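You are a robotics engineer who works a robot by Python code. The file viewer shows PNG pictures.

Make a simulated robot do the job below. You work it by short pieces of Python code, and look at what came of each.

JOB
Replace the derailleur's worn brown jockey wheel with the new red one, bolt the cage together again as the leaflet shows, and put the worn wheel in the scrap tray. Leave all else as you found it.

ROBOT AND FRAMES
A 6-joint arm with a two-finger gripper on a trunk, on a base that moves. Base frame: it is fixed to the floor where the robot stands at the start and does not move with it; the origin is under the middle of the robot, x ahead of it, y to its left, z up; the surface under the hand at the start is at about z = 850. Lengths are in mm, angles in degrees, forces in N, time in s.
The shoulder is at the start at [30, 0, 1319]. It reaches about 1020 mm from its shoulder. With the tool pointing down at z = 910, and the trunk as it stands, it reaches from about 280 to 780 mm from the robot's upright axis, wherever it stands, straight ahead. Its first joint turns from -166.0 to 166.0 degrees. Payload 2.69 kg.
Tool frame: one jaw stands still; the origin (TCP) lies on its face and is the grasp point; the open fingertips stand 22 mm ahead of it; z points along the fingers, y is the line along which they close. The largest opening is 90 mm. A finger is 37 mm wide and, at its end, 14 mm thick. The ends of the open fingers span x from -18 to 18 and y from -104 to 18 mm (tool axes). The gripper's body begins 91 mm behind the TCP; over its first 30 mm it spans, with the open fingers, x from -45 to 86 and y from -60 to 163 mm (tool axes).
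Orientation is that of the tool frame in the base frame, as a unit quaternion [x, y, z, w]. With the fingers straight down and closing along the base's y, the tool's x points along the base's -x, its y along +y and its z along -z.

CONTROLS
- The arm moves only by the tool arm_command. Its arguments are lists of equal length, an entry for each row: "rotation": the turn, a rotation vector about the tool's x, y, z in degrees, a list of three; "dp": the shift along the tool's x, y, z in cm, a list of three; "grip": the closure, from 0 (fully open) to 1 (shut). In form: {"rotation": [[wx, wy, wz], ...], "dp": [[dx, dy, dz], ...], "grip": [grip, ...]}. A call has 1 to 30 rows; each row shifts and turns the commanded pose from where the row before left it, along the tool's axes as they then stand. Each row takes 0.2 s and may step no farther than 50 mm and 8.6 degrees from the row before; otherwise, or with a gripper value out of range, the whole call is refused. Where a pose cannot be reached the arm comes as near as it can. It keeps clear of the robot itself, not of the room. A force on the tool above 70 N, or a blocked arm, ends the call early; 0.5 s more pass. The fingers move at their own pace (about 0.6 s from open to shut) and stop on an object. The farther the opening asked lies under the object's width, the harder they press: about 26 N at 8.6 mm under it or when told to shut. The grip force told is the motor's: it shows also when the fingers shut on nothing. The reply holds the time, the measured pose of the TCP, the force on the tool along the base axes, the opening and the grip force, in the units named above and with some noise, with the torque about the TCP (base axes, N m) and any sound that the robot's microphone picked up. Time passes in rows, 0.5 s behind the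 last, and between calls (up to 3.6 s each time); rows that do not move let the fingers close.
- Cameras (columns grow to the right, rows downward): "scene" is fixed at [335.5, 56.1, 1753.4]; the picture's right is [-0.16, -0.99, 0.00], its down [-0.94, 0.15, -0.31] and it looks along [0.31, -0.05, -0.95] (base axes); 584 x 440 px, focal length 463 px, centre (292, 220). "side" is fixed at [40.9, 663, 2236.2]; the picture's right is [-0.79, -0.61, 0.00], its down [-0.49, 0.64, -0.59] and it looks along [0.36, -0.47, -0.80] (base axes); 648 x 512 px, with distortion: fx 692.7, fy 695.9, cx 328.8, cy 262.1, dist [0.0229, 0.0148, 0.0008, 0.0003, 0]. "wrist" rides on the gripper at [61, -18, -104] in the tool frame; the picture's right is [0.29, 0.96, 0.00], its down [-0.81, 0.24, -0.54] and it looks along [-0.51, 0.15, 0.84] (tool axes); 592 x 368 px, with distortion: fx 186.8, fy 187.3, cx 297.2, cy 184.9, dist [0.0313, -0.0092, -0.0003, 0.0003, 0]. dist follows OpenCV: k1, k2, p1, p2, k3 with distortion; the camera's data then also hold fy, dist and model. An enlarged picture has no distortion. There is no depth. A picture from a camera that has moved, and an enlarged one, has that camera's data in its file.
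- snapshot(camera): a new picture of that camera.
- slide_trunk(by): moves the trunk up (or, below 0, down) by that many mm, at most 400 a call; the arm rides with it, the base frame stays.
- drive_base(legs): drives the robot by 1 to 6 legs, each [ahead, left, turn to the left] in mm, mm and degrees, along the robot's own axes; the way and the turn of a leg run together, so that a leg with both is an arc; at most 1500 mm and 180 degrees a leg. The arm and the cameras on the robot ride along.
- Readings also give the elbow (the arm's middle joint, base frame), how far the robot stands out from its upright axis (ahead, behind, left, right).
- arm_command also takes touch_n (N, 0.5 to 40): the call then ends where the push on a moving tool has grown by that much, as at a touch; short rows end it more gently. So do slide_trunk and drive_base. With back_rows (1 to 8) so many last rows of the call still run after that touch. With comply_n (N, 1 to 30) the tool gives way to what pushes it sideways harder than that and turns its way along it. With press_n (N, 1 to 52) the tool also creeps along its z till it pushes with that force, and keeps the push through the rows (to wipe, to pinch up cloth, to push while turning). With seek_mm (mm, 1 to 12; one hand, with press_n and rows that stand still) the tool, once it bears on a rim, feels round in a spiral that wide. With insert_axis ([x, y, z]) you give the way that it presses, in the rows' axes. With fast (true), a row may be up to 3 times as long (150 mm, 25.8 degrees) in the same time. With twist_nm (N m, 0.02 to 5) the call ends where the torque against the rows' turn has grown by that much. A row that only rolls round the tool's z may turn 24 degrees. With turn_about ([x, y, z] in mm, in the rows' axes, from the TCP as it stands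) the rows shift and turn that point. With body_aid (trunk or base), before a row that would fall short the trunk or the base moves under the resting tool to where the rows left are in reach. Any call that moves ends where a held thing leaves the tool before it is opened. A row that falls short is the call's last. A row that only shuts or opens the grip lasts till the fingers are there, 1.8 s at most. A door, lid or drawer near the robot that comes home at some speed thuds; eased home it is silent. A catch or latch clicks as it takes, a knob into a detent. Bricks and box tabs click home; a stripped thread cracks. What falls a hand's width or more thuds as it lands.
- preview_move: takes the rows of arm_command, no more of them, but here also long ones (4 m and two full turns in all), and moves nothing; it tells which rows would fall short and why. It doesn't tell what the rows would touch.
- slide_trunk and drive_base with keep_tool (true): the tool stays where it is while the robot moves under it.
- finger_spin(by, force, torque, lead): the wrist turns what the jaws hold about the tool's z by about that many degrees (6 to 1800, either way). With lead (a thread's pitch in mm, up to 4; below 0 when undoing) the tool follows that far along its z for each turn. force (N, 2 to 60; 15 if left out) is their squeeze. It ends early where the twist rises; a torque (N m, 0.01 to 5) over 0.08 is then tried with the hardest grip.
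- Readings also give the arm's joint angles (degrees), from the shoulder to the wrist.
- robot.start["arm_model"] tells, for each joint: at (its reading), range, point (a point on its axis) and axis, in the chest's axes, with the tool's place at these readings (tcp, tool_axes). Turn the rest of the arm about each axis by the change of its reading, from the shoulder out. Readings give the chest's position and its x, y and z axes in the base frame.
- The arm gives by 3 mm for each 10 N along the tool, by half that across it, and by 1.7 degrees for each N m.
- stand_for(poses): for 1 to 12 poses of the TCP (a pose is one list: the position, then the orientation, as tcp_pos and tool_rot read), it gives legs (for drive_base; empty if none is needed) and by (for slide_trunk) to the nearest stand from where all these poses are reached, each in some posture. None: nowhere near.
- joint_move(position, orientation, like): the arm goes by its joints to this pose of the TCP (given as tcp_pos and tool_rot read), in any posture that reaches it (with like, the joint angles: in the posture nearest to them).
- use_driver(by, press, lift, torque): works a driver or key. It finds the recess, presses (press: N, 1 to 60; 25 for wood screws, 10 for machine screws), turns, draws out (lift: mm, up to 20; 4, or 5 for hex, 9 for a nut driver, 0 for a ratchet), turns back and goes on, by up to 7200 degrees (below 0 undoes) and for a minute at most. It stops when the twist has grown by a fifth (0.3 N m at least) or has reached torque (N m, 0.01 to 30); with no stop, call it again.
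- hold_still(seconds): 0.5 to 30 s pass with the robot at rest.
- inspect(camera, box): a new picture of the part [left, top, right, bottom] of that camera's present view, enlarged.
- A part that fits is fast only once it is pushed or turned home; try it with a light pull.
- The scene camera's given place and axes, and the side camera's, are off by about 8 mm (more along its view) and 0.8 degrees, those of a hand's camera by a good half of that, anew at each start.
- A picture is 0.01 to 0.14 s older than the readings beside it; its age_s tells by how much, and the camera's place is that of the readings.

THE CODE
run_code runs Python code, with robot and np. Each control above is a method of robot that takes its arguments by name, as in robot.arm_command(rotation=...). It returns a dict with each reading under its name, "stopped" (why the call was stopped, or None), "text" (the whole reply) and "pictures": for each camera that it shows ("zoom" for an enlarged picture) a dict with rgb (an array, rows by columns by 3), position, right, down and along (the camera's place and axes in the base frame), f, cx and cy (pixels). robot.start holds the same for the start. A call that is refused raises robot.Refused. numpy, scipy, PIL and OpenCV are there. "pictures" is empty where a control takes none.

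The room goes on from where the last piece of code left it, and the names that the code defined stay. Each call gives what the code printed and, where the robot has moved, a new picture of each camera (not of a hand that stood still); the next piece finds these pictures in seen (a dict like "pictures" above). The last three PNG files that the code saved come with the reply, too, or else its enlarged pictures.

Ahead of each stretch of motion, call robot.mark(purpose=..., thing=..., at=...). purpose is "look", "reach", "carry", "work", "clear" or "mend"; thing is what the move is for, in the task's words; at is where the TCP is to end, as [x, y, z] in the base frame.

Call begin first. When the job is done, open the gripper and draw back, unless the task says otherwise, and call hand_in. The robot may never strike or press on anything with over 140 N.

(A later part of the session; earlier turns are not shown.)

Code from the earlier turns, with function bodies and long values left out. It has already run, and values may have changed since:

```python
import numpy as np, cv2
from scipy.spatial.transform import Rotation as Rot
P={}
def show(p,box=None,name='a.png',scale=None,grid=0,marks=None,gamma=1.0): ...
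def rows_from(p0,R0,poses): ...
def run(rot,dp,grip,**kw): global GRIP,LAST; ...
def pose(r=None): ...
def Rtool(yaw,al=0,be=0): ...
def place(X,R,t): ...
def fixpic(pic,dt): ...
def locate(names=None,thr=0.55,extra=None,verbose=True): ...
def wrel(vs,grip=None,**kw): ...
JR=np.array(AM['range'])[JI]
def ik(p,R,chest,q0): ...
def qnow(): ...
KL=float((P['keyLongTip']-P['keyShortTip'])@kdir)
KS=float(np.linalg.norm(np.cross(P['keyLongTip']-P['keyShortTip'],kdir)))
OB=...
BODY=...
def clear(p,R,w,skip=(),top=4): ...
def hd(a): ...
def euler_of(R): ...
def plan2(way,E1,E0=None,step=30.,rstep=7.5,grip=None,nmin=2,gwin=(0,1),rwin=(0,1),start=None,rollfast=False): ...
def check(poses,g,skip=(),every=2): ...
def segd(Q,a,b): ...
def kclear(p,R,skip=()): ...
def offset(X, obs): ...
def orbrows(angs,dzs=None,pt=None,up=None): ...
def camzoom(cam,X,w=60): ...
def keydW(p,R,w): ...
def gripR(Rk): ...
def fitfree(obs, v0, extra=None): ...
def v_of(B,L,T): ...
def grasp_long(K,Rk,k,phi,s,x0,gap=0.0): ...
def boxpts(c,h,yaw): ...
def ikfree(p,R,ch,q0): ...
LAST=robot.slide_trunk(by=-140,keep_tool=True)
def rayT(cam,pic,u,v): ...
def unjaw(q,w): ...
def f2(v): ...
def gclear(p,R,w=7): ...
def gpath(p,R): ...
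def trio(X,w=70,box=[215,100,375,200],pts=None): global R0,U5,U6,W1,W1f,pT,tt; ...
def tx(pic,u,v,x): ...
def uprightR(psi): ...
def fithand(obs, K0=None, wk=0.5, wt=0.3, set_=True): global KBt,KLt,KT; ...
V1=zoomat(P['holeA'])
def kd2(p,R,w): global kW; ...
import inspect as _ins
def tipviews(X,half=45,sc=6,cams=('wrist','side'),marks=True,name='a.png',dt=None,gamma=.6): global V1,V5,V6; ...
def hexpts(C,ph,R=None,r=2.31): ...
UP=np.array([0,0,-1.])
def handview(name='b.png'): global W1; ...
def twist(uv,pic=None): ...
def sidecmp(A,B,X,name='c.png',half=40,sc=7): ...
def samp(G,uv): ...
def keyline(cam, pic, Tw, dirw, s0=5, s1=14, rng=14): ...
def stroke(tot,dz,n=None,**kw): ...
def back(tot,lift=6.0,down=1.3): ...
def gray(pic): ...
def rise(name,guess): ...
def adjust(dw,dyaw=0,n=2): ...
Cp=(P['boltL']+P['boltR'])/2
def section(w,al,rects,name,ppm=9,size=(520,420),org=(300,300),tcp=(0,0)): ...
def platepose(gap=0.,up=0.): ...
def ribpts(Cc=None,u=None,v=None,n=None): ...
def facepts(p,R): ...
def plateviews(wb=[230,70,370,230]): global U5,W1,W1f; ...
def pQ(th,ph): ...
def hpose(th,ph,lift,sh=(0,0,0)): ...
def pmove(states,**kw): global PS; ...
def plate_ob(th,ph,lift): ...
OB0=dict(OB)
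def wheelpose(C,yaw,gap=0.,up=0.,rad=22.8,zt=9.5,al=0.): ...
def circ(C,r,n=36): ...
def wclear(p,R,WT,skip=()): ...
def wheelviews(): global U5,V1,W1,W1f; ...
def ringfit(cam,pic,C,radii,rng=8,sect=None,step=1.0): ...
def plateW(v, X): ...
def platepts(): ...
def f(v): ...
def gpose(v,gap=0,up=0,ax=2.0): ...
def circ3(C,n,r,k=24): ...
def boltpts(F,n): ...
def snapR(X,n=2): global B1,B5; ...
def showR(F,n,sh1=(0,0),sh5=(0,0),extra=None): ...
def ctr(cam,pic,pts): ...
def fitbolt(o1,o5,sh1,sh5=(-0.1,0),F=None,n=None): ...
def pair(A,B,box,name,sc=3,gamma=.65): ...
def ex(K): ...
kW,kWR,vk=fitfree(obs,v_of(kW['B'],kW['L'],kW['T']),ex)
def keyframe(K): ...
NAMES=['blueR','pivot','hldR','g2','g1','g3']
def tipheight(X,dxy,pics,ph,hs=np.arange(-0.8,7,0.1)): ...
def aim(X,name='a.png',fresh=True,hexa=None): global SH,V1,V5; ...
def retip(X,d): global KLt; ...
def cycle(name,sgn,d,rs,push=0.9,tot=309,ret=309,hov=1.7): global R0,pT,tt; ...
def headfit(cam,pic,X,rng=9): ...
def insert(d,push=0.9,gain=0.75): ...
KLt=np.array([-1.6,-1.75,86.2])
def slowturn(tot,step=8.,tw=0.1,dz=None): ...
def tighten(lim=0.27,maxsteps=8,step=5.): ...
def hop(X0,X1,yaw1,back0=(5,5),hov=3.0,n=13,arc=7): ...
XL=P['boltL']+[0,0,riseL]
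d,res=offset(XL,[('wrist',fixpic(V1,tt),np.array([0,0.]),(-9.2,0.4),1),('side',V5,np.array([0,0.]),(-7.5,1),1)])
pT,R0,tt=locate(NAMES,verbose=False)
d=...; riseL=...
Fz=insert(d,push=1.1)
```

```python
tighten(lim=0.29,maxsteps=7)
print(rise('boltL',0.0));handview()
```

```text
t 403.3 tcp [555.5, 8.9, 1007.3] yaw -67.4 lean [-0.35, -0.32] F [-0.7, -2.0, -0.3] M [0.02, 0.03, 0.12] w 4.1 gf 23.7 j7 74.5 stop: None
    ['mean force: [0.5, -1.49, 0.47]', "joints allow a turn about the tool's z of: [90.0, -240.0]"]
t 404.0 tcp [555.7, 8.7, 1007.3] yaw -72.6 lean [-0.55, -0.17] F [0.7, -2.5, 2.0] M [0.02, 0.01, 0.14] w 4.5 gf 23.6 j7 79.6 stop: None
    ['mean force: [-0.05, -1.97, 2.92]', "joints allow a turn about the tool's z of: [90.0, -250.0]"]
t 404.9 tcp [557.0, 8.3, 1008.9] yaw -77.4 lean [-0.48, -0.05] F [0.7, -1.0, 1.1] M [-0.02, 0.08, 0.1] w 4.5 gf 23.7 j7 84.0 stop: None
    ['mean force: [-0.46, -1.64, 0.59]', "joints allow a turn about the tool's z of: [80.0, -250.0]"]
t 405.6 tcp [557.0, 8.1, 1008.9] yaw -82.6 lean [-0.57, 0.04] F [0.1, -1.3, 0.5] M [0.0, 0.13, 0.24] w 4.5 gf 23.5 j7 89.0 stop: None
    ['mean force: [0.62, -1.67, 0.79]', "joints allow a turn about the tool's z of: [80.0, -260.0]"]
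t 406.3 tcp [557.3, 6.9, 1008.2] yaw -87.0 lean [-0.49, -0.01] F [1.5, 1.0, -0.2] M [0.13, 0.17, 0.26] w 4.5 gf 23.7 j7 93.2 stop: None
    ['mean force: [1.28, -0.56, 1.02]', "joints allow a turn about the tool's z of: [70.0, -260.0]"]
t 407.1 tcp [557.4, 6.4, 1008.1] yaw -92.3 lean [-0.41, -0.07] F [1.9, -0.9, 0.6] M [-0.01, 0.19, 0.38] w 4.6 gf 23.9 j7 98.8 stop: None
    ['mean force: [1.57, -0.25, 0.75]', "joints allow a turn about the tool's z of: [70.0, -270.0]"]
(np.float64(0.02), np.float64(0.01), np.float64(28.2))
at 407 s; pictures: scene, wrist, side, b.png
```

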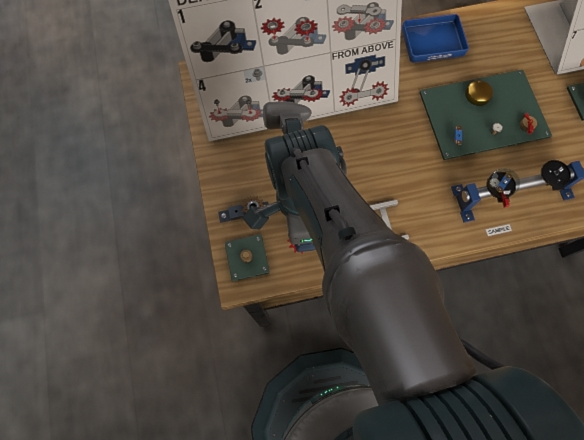

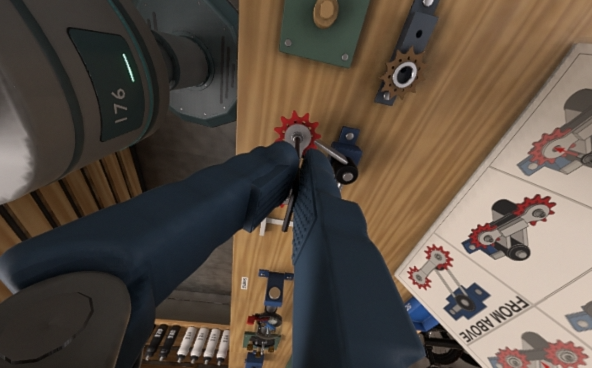

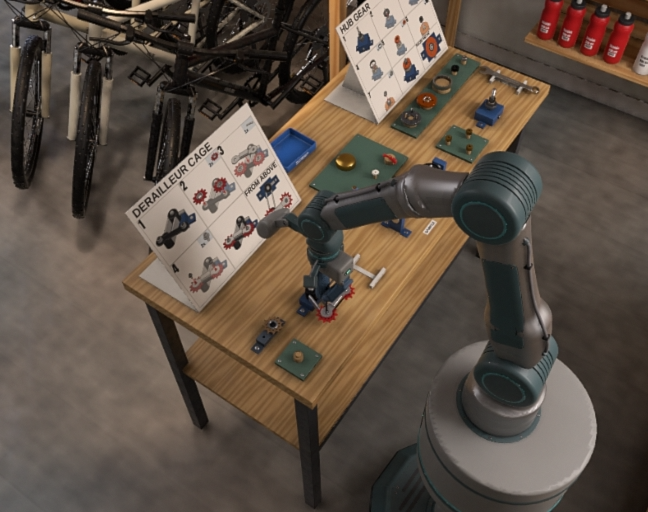

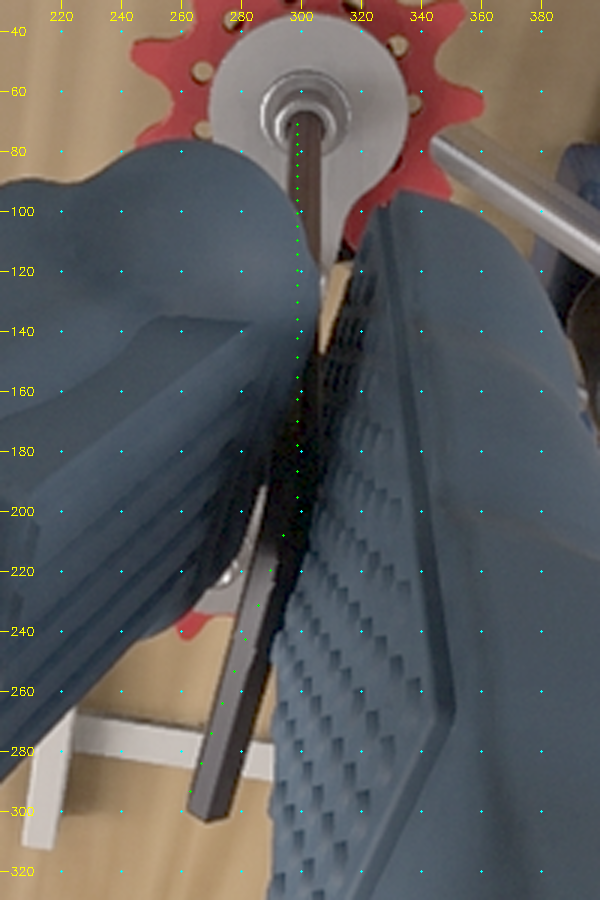

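```python
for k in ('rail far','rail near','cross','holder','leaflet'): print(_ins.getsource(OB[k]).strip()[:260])
print(BODY.min(0),BODY.max(0),JR)
def cpose(B,a,s,sgn,rho,gam,D,x0,y0=-1.6,z0=4.5):
    n=np.cross(a,s);c,sn=np.cos(np.radians(rho)),np.sin(np.radians(rho))
    y=sgn*(s*c+n*sn);m=n*c-s*sn;z=a*np.cos(np.radians(gam))+m*np.sin(np.radians(gam));x=np.cross(y,z)
    R=Rot.from_matrix(np.column_stack([x,y,z]));return place(B+a*D,R,[x0,y0,z0]),R
BR=np.array([614.9,-200.4,864.5]);aR=hd(175.2);sR=hd(85.2)
ch=np.array(LAST['chest position'])
for sgn in (1,-1):
  for rho in (0,-30*sgn):
    for gam in (45,55,65):
        best=None
        for D in (36,42,48):
            for x0 in (-5,0,5):
                for up in np.arange(0,14,1.):
                    p,R=cpose(BR+[0,0,up],aR,sR,sgn,rho,gam,D,x0);c=min(clear(p,R,w,top=1)[0] for w in (4,11))
                    if c[0]>=2.5: break
                if best is None or up<best[0]: best=(up,D,x0,c,euler_of(R).round(0))
        print(sgn,rho,gam,best)
```

```text
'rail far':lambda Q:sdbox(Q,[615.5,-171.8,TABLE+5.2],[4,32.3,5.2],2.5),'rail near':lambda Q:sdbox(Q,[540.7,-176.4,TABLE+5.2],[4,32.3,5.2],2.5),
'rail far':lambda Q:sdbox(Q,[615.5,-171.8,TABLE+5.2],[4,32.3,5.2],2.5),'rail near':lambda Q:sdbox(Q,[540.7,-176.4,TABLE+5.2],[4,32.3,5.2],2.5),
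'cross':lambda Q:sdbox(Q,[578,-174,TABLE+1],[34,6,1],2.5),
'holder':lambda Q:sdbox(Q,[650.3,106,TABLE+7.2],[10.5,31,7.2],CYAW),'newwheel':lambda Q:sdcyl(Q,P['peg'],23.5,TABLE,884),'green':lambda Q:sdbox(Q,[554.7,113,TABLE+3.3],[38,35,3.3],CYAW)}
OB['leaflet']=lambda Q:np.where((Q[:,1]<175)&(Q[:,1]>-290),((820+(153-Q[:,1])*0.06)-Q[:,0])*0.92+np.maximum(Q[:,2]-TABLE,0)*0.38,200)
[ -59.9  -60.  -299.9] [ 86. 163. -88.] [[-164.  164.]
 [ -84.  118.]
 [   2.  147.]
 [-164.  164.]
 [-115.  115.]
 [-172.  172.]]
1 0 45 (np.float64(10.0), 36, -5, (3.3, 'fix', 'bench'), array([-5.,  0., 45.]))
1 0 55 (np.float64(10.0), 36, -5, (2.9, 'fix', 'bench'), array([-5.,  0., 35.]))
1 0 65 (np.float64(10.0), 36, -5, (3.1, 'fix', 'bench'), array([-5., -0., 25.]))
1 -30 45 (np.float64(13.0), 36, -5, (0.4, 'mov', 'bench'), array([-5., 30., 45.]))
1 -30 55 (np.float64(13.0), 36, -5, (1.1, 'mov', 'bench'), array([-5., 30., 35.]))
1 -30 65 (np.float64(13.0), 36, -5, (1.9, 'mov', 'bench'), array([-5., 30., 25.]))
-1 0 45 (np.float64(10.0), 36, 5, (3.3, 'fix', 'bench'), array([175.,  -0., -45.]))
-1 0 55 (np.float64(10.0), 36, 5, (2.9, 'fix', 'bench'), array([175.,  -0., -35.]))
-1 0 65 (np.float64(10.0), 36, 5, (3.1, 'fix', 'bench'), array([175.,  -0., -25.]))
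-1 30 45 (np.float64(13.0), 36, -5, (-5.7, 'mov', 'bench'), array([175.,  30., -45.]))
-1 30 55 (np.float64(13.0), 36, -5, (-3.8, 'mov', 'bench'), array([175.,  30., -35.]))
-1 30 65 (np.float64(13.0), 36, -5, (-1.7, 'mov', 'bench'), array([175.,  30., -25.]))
at 407 s; pictures: none, as the robot has not moved
```

```python
def parked(psi,lean=9.):
    a=-(np.array([0,0,1.])*np.cos(np.radians(lean))+hd(psi)*np.sin(np.radians(lean)));s=hd(psi)*np.cos(np.radians(lean))-np.array([0,0,1.])*np.sin(np.radians(lean))
    L=np.array([P['holeA'][0],P['holeA'][1],854.7])-hd(psi)*1.0;B=L-a*KL;return dict(B=B,L=L,T=B+s*KS),a,s
def setkey(K):
    global kW
    kW=K;OB['key']=lambda Q:np.minimum(segd(Q,kW['B'],kW['L']),segd(Q,kW['B'],kW['T']))-2.3
q0=qnow()
for gam in (45,50):
    p,R=cpose(BR+[0,0,10],aR,sR,1,0,gam,42,-3);q,e=ik(p,R,ch,np.array([15,30,100,0,80,0.]));print('place',gam,p,q,round(e,1),clear(p,R,11,top=4))
    for psi in (-45,0,30,60,90):
        K,a,s=parked(psi);setkey(K)
        p,R=cpose(K['B'],a,s,1,0,gam,42,-3,y0=-5);E=euler_of(R);q,e=ik(p,R,ch,np.array([-20,25,110,0,45,-E[0]+20]))
        print(' pick',psi,p,E,q,round(e,1),clear(p,R,16,top=5))
OB.pop('key')
```

```text
place 45 [ 574.2 -195.4  879.8] [16.  52.5 85.2 -7.9 86.9 -7.6] 0.0 [(1.9, 'fix', 'bench'), (2.6, 'fix', 'cross'), (6.5, 'mov', 'bench'), (11.6, 'fix', 'rail near')]
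 pick -45 [661.7 116.3 904.6] [-135.   -9.  -45.] [-21.   60.9  62.8 -10.8 100.9 154.5] 0.0 [(-10.3, 'body', 'leaflet'), (2.1, 'fix', 'key'), (7.7, 'fix', 'worn'), (9.2, 'mov', 'key'), (12.1, 'fix', 'holder')]
 pick 0 [661.5 126.3 904.6] [-90.  -9. -45.] [-31.1  51.8  82.  -33.5  81.3 133.2] 0.0 [(2.1, 'fix', 'key'), (9.2, 'mov', 'key'), (12.1, 'fix', 'holder'), (14.5, 'fix', 'worn'), (21.2, 'mov', 'holder')]
 pick 30 [657.2 131.6 904.6] [-60.  -9. -45.] [-35.6  43.5 100.1 -50.9  62.8 127. ] 0.0 [(2.1, 'fix', 'key'), (9.2, 'mov', 'key'), (12.1, 'fix', 'holder'), (17.4, 'fix', 'worn'), (21.5, 'mov', 'worn')]
 pick 60 [650.9 134.  904.6] [-30.  -9. -45.] [-36.2  35.6 118.  -77.9  44.8 129.8] 0.0 [(2.1, 'fix', 'key'), (9.2, 'mov', 'key'), (12.0, 'fix', 'holder'), (17.1, 'mov', 'worn'), (19.3, 'fix', 'worn')]
 pick 90 [644.2 133.  904.6] [ -0.  -9. -45.] [ -30.2   29.7  132.1 -124.5   33.   146.4] 0.0 [(2.1, 'fix', 'key'), (9.2, 'mov', 'key'), (12.1, 'fix', 'holder'), (15.7, 'mov', 'worn'), (19.6, 'fix', 'worn')]
place 50 [ 573.8 -195.3  879.9] [16.3 49.5 89.1 -7.4 81.1 -7.7] 0.0 [(1.8, 'fix', 'bench'), (2.6, 'fix', 'cross'), (7.2, 'mov', 'bench'), (10.5, 'fix', 'rail near')]
 pick -45 [661.7 116.4 904.1] [-135.   -9.  -50.] [-21.6  64.2  58.5 -12.6 106.6 154.3] 0.0 [(-19.3, 'body', 'leaflet'), (2.1, 'fix', 'key'), (7.3, 'fix', 'worn'), (9.2, 'mov', 'key'), (12.0, 'fix', 'holder')]
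 pick 0 [661.4 126.4 904.1] [-90.  -9. -50.] [-32.3  53.9  80.5 -36.4  84.8 134.7] 0.0 [(2.1, 'fix', 'key'), (9.2, 'mov', 'key'), (12.1, 'fix', 'holder'), (13.0, 'fix', 'worn'), (20.4, 'mov', 'holder')]
 pick 30 [657.1 131.6 904.1] [-60.  -9. -50.] [-37.1  45.  100.2 -54.9  65.6 130.9] 0.0 [(2.1, 'fix', 'key'), (9.2, 'mov', 'key'), (12.0, 'fix', 'holder'), (16.0, 'fix', 'worn'), (20.1, 'mov', 'worn')]
 pick 60 [650.8 134.  904.1] [-30.  -9. -50.] [-37.7  36.9 119.3 -84.1  48.5 137. ] 0.0 [(2.1, 'fix', 'key'), (9.2, 'mov', 'key'), (11.8, 'fix', 'holder'), (15.9, 'mov', 'worn'), (18.4, 'fix', 'worn')]
 pick 90 [644.1 132.9 904.1] [ -0.  -9. -50.] [ -31.    31.3  134.2 -131.6   39.8  154.4] 0.0 [(2.1, 'fix', 'key'), (9.2, 'mov', 'key'), (11.9, 'fix', 'holder'), (14.6, 'mov', 'worn'), (19.5, 'fix', 'worn')]
at 407 s; pictures: none, as the robot has not moved
```

```python
OB['headL']=OB0['headL'];KLt=np.array([-1.4,-1.7,86.2])
p0,R0=pose();Rg=Rtool(0,0,2.5)
pe=place(P['holeA']+[0,1,7],Rg,KLt)
robot.mark(purpose='carry',thing='hex key to the holder, to change the grip for laying it down',at=[float(v) for v in pe])
rot0,dp0=orbrows([5,5,2],[0.3,2.5,5],pt=KLt,up=UP)
p1,R1=p0,R0
for a,b in zip(rot0,dp0): p1=p1+R1.apply(np.array(b)*10);R1=R1*Rot.from_rotvec(a,degrees=True)
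rot,dp,g,poses=plan2([p1+[8,12,6],np.array([605,75,1012.]),np.array([645,120,985.]),pe-tt],(0,0,2.5),start=(p1,R1),step=24,rstep=8.3,rwin=(0,0.9))
print(check(poses,g),[kclear(p,R) for p,R in poses])
r=run(rot0+rot,dp0+dp,[1.]*(len(rot)+3))
pT,R0,tt=locate(NAMES);print(pT,euler_of(R0),'tip',pT+R0.apply(KLt)-P['holeA'])
tipviews(P['holeA'],half=45,sc=6)
print(rise('boltR',0.0),rise('boltL',0.0))
U5=camzoom('side',Cp,w=60);show(U5,[60,40,590,470],'b.png',scale=2,gamma=.7)
```

```text
rows 14 clear (69.9, 'fix', 'worn', 13) ik err 0.0 end q [-16.9  30.1 100.6   1.1  51.8  16.2] min|j6| 50.0 max dq [1.2 2.1 2.4 0.2 1.  6.8]
(69.9, 6.327419157385241e-13) [(7.3, 'headL'), (13.8, 'headL'), (19.5, 'plate'), (23.3, 'wheelL'), (32.7, 'wheelL'), (45.1, 'wheelL'), (55.8, 'worn'), (48.5, 'worn'), (42.1, 'worn'), (35.8, 'worn'), (29.4, 'worn'), (22.1, 'worn'), (13.9, 'worn'), (6.1, 'holder')]
t 411.4 tcp [652.5, 122.6, 960.0] yaw -0.2 lean [-2.06, -0.34] F [-0.2, -1.1, -0.6] M [-0.03, -0.01, -0.04] w 4.1 gf 23.8 j7 17.6 stop: None
    ["joints allow a turn about the tool's z of: [150.0, -190.0]"]
fix [-1.2  2.7 -0.2] [('g2', 0.55)] [0.]
[652.6 124.1 959.7] [-0.3 -0.5  2.1] tip [1.3 0.6 7. ]
(np.float64(-0.0), np.float64(0.0), np.float64(17.2)) (np.float64(-0.21), np.float64(-0.03), np.float64(21.1))
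at 411 s; pictures: scene, wrist, side, a.png, b.png
```

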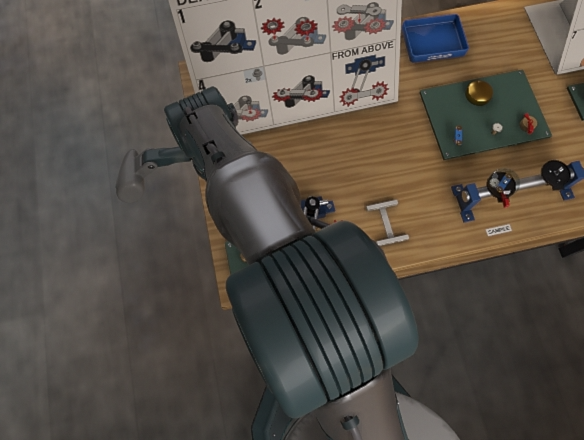

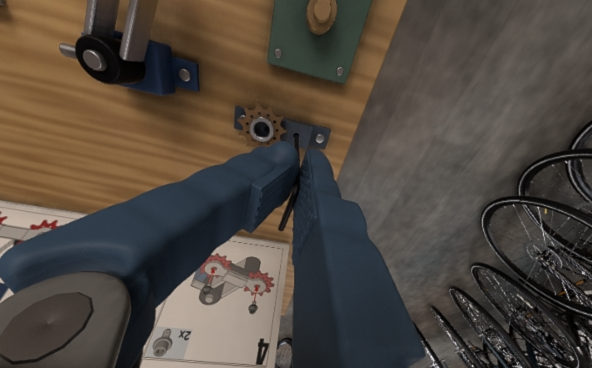

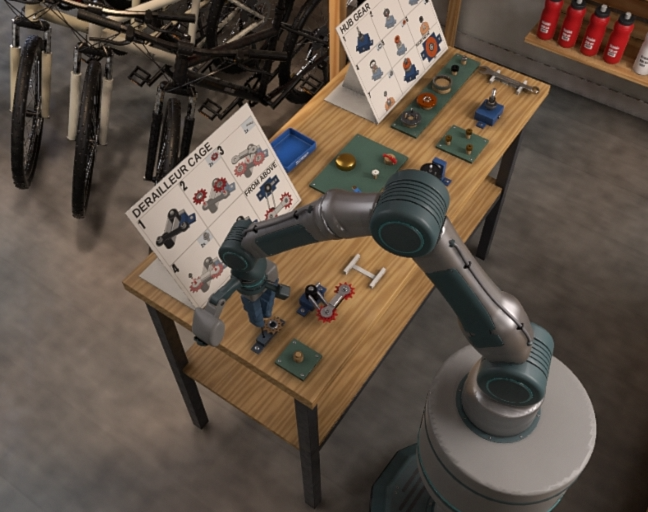

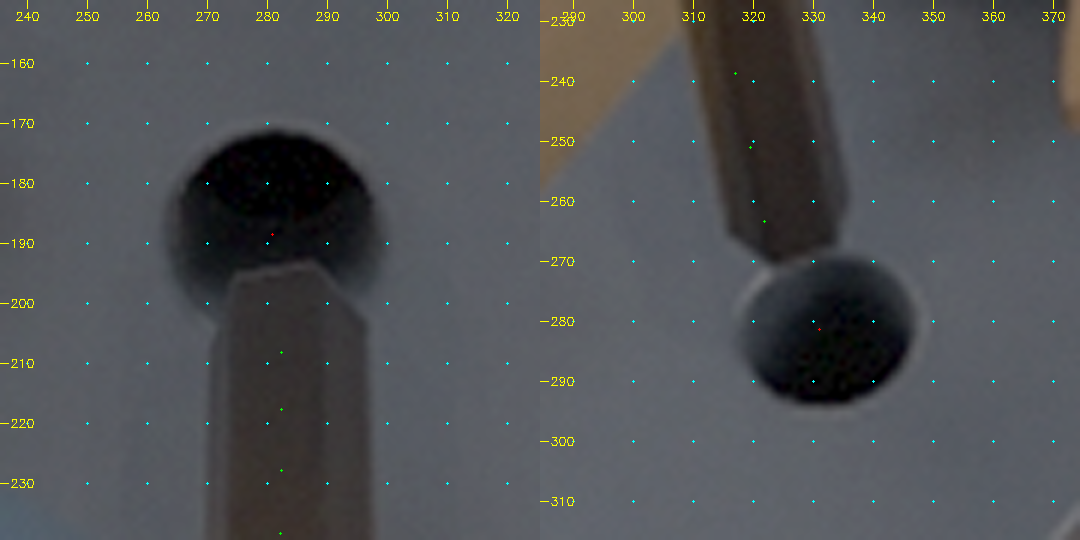

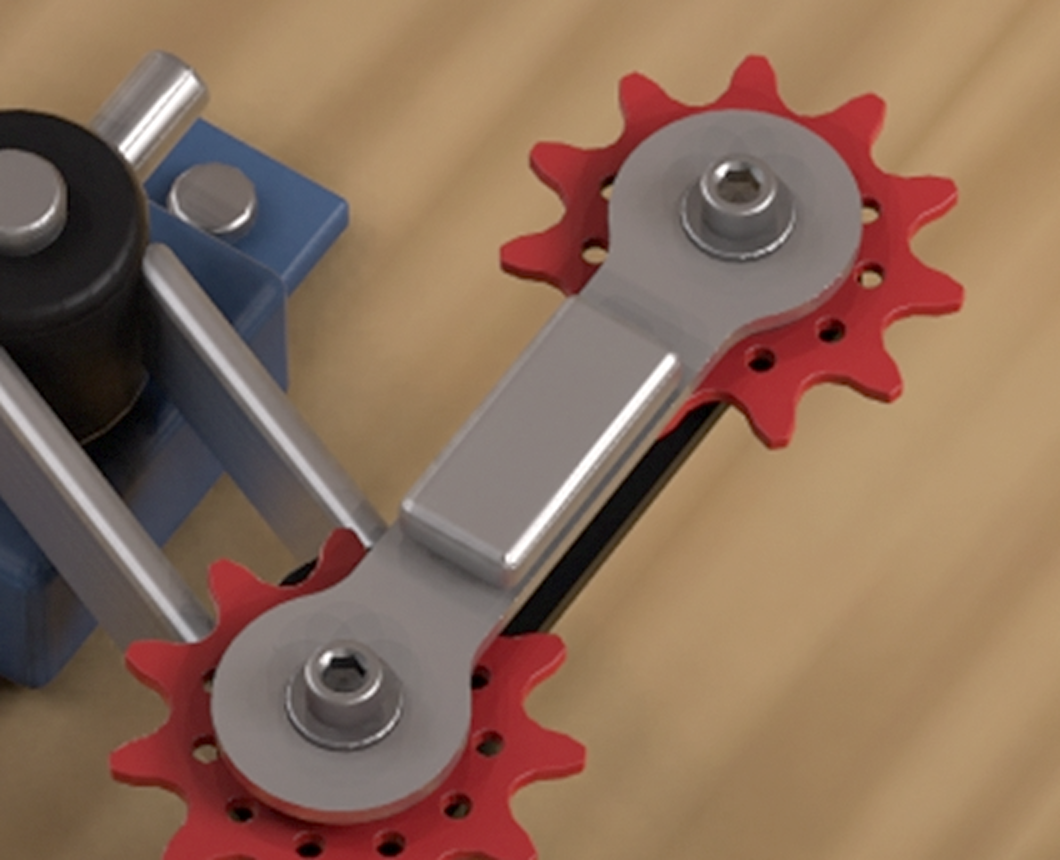

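```python
import inspect as _i
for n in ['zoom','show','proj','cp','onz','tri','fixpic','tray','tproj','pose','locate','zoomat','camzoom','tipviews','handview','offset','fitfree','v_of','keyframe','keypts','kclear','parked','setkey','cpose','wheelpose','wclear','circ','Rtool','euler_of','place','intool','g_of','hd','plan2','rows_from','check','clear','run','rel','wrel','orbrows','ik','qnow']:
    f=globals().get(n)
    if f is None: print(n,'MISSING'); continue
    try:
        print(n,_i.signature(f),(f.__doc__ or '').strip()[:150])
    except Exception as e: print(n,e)
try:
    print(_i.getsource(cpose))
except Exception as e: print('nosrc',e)
print(pose())
print(list(OB.keys()))
print(KLt, BR,aR,sR)
```

```text
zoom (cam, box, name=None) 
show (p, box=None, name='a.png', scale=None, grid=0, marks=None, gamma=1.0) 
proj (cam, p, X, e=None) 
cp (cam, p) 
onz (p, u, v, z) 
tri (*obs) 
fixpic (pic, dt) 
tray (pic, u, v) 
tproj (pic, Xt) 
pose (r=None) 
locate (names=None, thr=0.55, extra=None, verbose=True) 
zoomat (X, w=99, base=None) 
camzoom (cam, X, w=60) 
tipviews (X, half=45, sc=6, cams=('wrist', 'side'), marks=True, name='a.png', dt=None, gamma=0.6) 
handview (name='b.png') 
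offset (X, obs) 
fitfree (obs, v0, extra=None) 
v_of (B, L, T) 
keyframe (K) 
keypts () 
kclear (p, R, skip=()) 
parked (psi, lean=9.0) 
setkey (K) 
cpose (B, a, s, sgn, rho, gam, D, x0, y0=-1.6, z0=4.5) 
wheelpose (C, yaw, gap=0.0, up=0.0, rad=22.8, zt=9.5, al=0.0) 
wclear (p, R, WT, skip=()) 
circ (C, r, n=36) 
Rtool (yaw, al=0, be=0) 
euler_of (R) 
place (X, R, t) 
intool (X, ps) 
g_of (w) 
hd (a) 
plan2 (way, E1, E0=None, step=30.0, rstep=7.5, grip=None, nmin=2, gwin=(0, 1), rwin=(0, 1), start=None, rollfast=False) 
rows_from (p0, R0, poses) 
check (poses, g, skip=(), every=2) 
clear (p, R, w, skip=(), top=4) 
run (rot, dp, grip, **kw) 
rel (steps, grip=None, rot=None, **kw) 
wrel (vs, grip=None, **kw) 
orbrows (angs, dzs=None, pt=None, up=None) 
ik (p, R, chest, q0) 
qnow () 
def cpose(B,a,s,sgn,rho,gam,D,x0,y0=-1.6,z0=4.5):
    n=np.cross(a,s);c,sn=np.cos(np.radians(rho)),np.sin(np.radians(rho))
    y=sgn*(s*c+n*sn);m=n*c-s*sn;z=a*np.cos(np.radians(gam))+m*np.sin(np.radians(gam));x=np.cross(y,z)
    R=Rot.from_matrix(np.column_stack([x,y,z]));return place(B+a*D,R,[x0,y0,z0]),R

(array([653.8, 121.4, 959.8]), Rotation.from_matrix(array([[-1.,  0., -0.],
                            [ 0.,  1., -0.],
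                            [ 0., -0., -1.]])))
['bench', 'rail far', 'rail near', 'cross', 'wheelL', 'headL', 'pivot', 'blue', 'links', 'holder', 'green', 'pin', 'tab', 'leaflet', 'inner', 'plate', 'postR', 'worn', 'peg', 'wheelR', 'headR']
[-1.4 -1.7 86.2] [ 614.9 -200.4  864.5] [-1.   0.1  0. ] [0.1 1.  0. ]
at 411 s; pictures: none, as the robot has not moved
```

```python
p,R=pose();print(p+tt,euler_of(R));tip=p+tt+R.apply(KLt);print(tip)
tipviews(np.array([649.5,121,868.]),half=30,sc=8)
handview()
```

```text
[652.6 124.1 959.7] [-0.3 -0.5  2.1]
[650.7 121.6 873.5]
at 411 s; pictures: a.png, b.png
```

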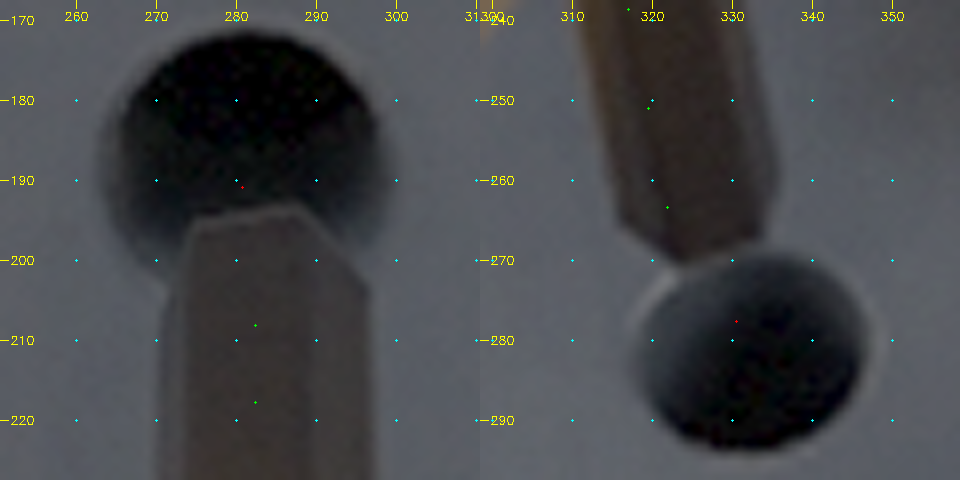

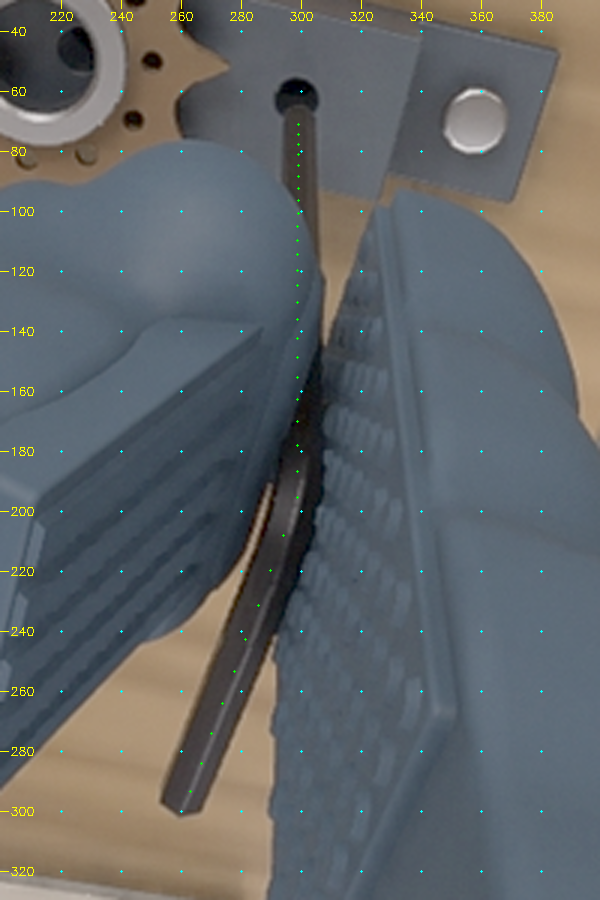

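```python
d,res=offset(P['holeA'],[('wrist',fixpic(V1,tt),(281.3,188.5),(283.7,205),1),('side',V5,(332.3,281.5),(325.3,262),1)])
print(d,res)
p,R=pose();E0=euler_of(R);tip0=p+R.apply(KLt)
poses=[]
for dx,dy,dz,be in [(-0.9,-0.5,-2.5,2.1),(-1.0,-0.6,-5.5,2.1),(-1.0,-0.6,-8.5,2.4),(-1.1,-0.6,-11.5,3.5),(-1.3,-0.6,-14.5,5.0),(-1.5,-0.6,-17.3,6.5)]:
    Q=Rtool(E0[0],E0[1],be);poses.append((place(tip0+[dx,dy,dz],Q,KLt),Q))
rot,dp=rows_from(p,R,poses);print(np.round(dp,2))
robot.mark(purpose='carry',thing='hex key to the holder hole',at=(poses[-1][0]).tolist())
r=run(rot,dp,[1.0]*len(rot),touch_n=4)
p,R=pose();print(p+tt+R.apply(KLt),euler_of(R))
tipviews(np.array([649.5,121,868.]),half=30,sc=8);handview()
```

```text
[0.4 0.6 8.3] [0.  0.5 0.6 0.3]
[[ 0.1 -0.1  0.2]
 [-0.  -0.   0.3]
 [-0.1  0.   0.3]
 [-0.2  0.   0.3]
 [-0.2  0.   0.3]
 [-0.2  0.   0.3]]
t 412.9 tcp [652.4, 121.9, 951.3] yaw -0.2 lean [-2.98, -0.34] F [0.1, 0.7, 1.6] M [0.0, 0.02, 0.03] w 4.1 gf 23.5 j7 17.2 stop: stopped in row 5: the force on the tool changed by as much as was asked; the commanded pose now lies on the row's line, as far along as the tool got
    ["joints allow a turn about the tool's z of: [150.0, -190.0]", "stopped in row 5: the force on the tool changed by as much as was asked; the commanded pose now lies on the row's line, as far along as the tool got"]
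[647.7 122.6 865.9] [-0.3 -0.5  3.2]
at 413 s; pictures: scene, wrist, side, a.png, b.png
```

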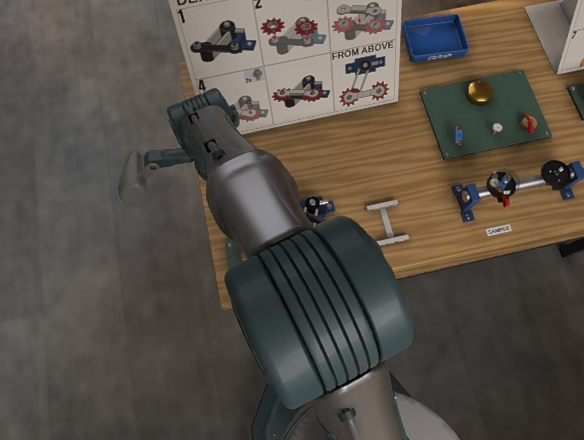

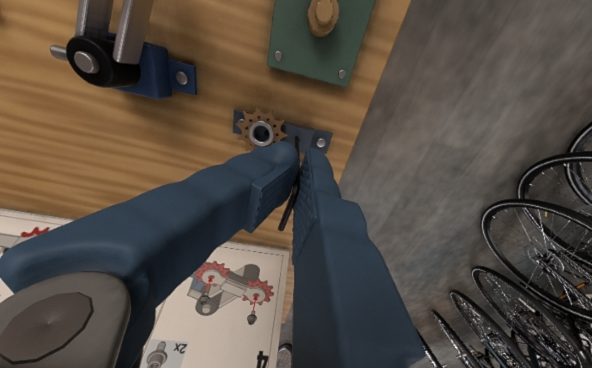

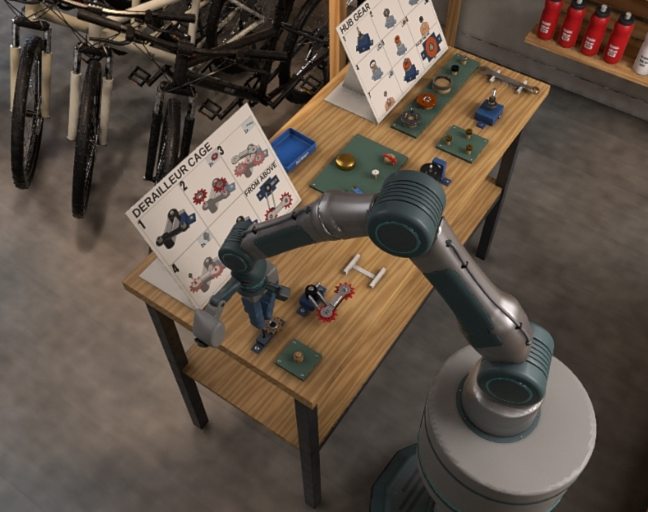

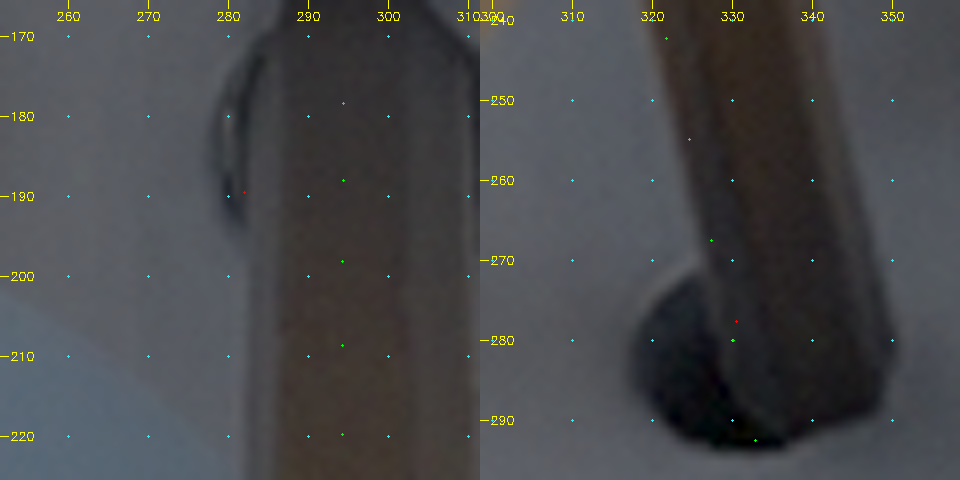

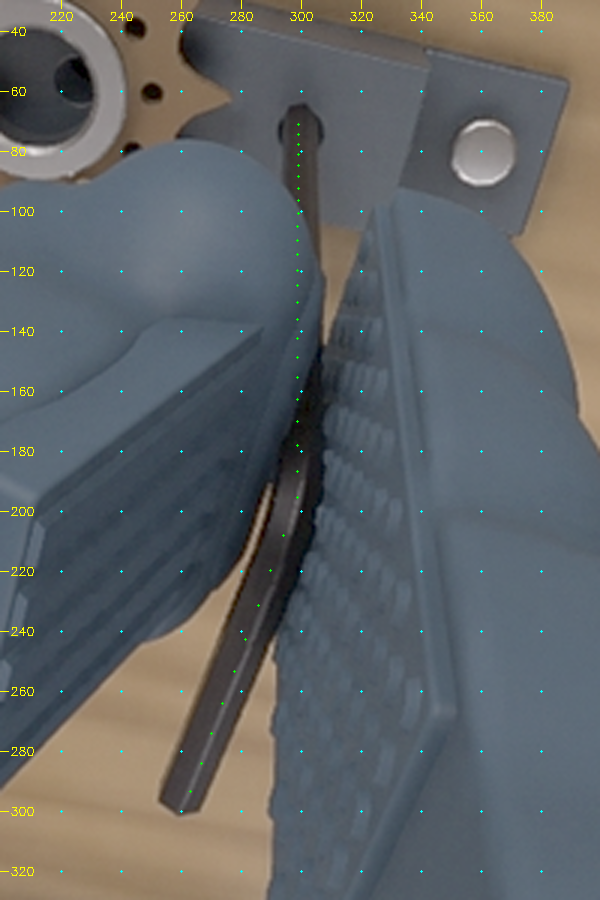

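```python
robot.mark(purpose='carry',thing='hex key to the holder hole',at=[653.8,121.0,952.0])
r=wrel([[0.5,-0.3,1.0],[0.8,-0.6,0.0]])
p,R=pose();print(p+tt+R.apply(KLt),euler_of(R))
tipviews(np.array([649.5,121,868.]),half=30,sc=8)
```

```text
t 413.4 tcp [652.1, 121.3, 952.7] yaw -0.3 lean [-3.67, -0.45] F [0.0, -0.7, 1.0] M [-0.03, 0.0, 0.0] w 4.1 gf 23.6 j7 16.9 stop: None
    ["joints allow a turn about the tool's z of: [150.0, -190.0]"]
[648.2 120.7 866.9] [-0.3 -0.5  3.6]
at 413 s; pictures: scene, wrist, side, a.png
```

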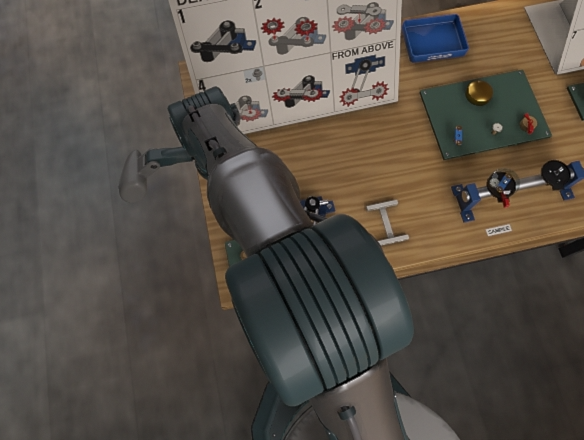

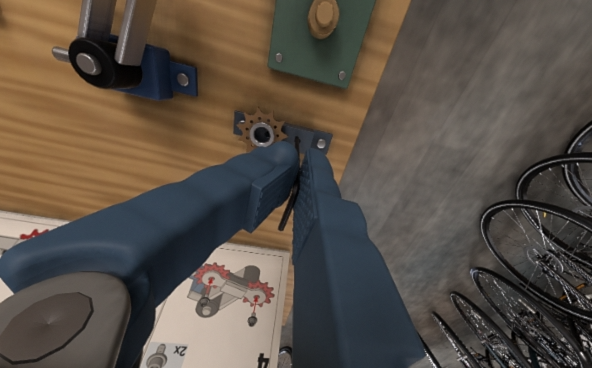

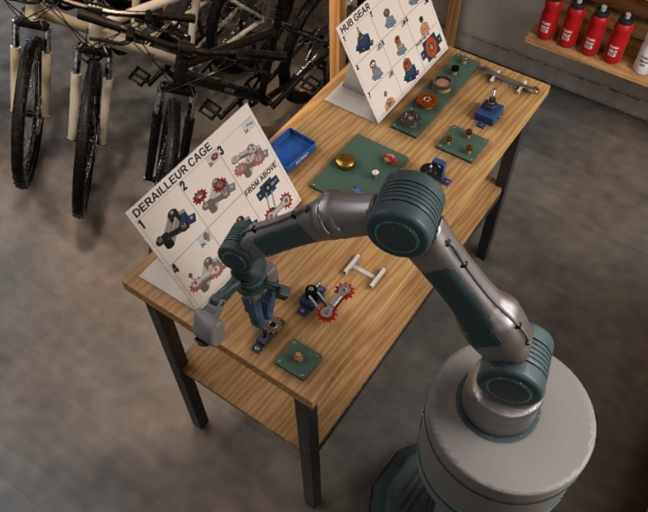

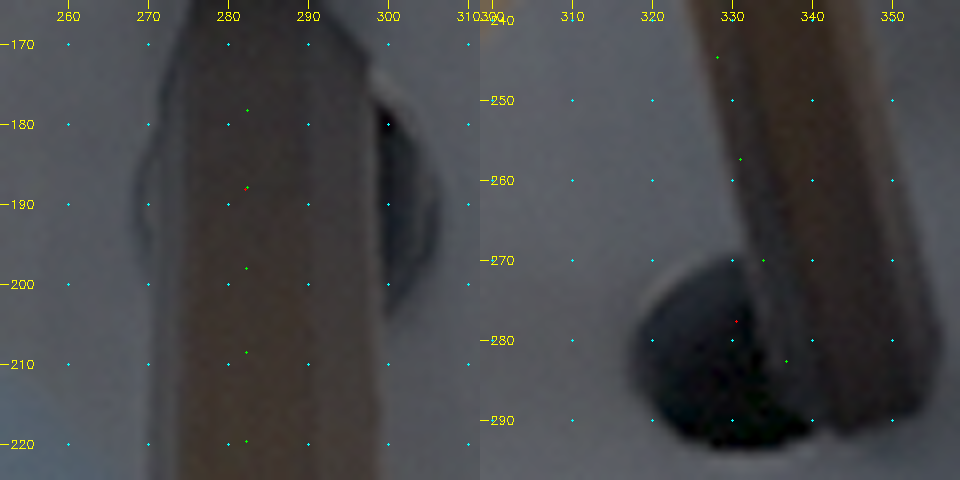

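```python
tipviews(np.array([649.5,121,866.]),half=45,sc=6)
p,R=pose();print(p,euler_of(R),p+R.apply(KLt))
```

```text
[653.4 120.4 953.1] [-0.3 -0.5  3.6] [649.3 118.  867. ]
at 413 s; pictures: a.png
```

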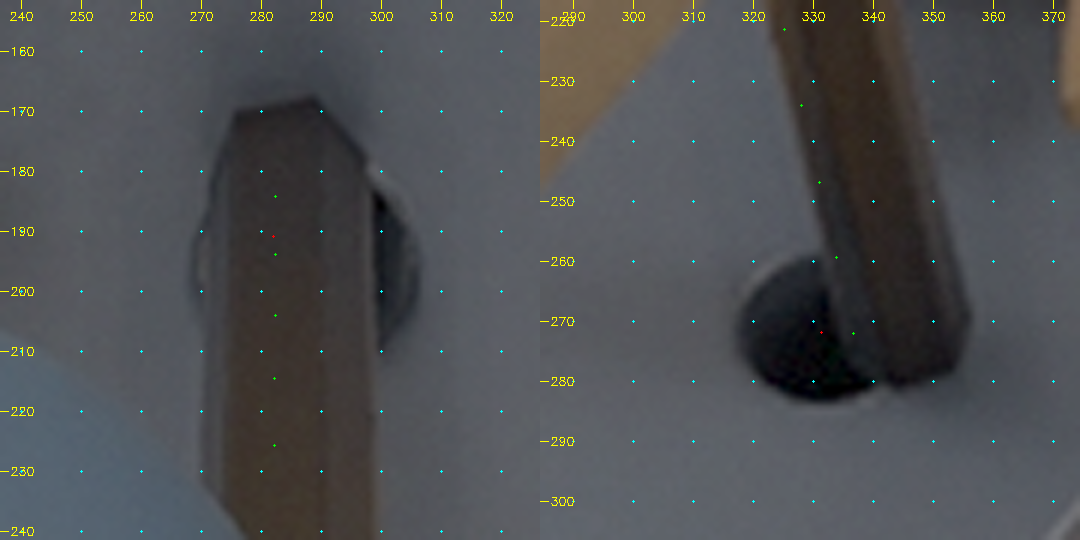

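```python
d,res=offset(P['holeA'],[('wrist',fixpic(V1,tt),(287.3,196),(284.3,180.5),1),('side',V5,(331.5,271.3),(344.5,272),1)])
print(d,res)
mv=-d*0.8;mv[2]=0.3;print(mv)
r=wrel([mv/2,mv/2])
p,R=pose();print(p+tt+R.apply(KLt),euler_of(R))
tipviews(np.array([649.5,121,866.]),half=45,sc=6)
```

```text
[-2.6 -1.3  0.6] [-0.  -0.1 -0.1 -0. ]
[2.  1.  0.3]
t 414.0 tcp [653.9, 121.2, 952.1] yaw -0.2 lean [-3.67, -0.34] F [-0.4, -0.6, 0.4] M [0.0, 0.02, -0.01] w 4.1 gf 23.5 j7 16.9 stop: None
    ["joints allow a turn about the tool's z of: [150.0, -190.0]"]
[648.6 122.5 866.4] [-0.3 -0.5  3.7]
at 414 s; pictures: scene, wrist, side, a.png
```

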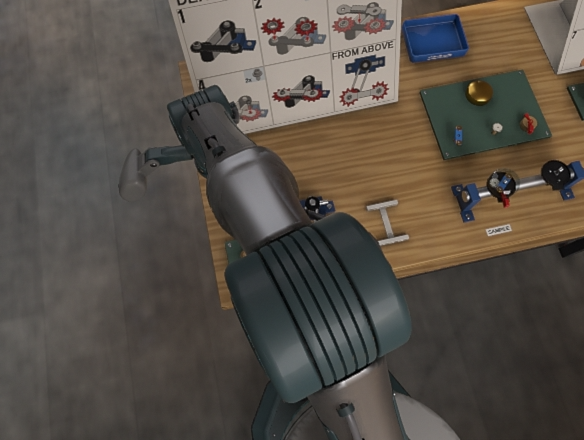

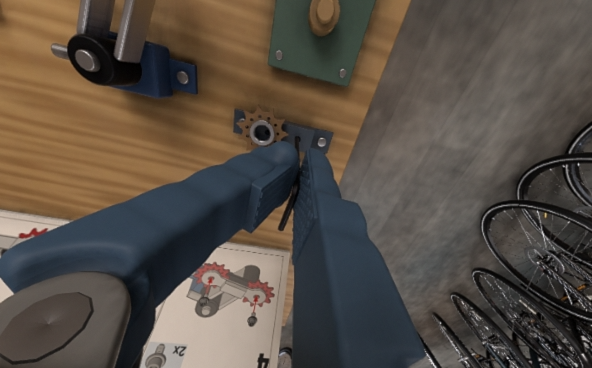

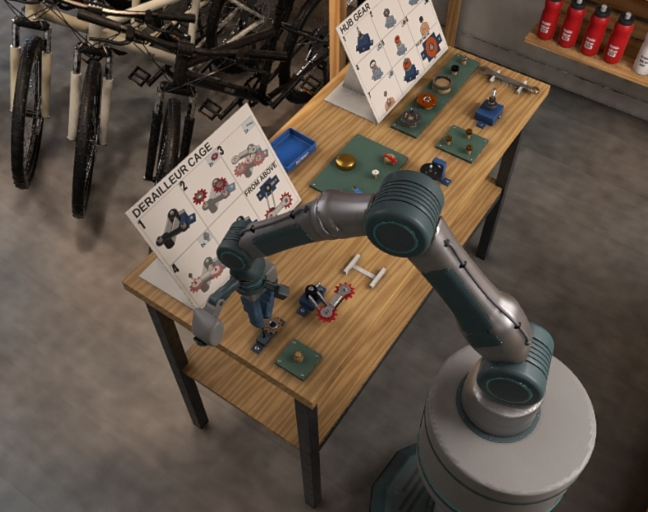

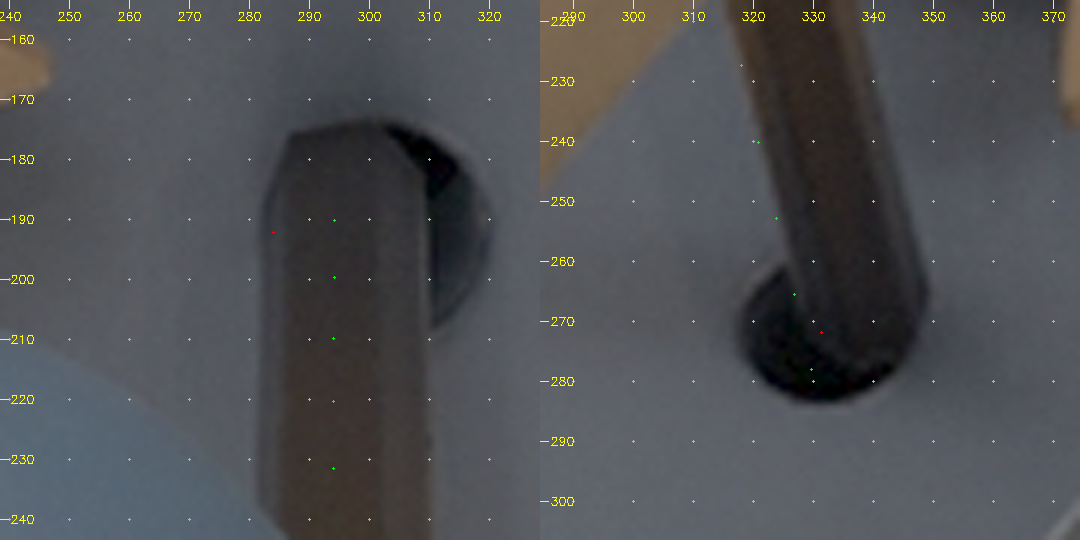

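```python
d,res=offset(P['holeA'],[('wrist',fixpic(V1,tt),(301.5,191.5),(295.7,186),1),('side',V5,(331.5,271.3),(338,267.3),1)])
print(d,res)
mv=-d*0.9;mv[2]=0;print(mv)
r=wrel([mv,[0.1,0,-2.0],[0.1,0,-2.5]],touch_n=4)
p,R=pose();print(p+tt+R.apply(KLt),euler_of(R))
tipviews(np.array([649.5,121,866.]),half=45,sc=6)
```

```text
[-0.8 -1.2  0.8] [0. 0. 0. 0.]
[0.7 1.1 0. ]
t 415.1 tcp [655.4, 121.7, 948.4] yaw -0.3 lean [-3.55, -0.33] F [0.9, 0.1, 0.3] M [-0.02, 0.01, 0.0] w 4.1 gf 23.9 j7 16.9 stop: None
    ["joints allow a turn about the tool's z of: [150.0, -190.0]"]
[649.4 122.7 863.2] [-0.3 -0.4  3.7]
at 415 s; pictures: scene, wrist, side, a.png
```

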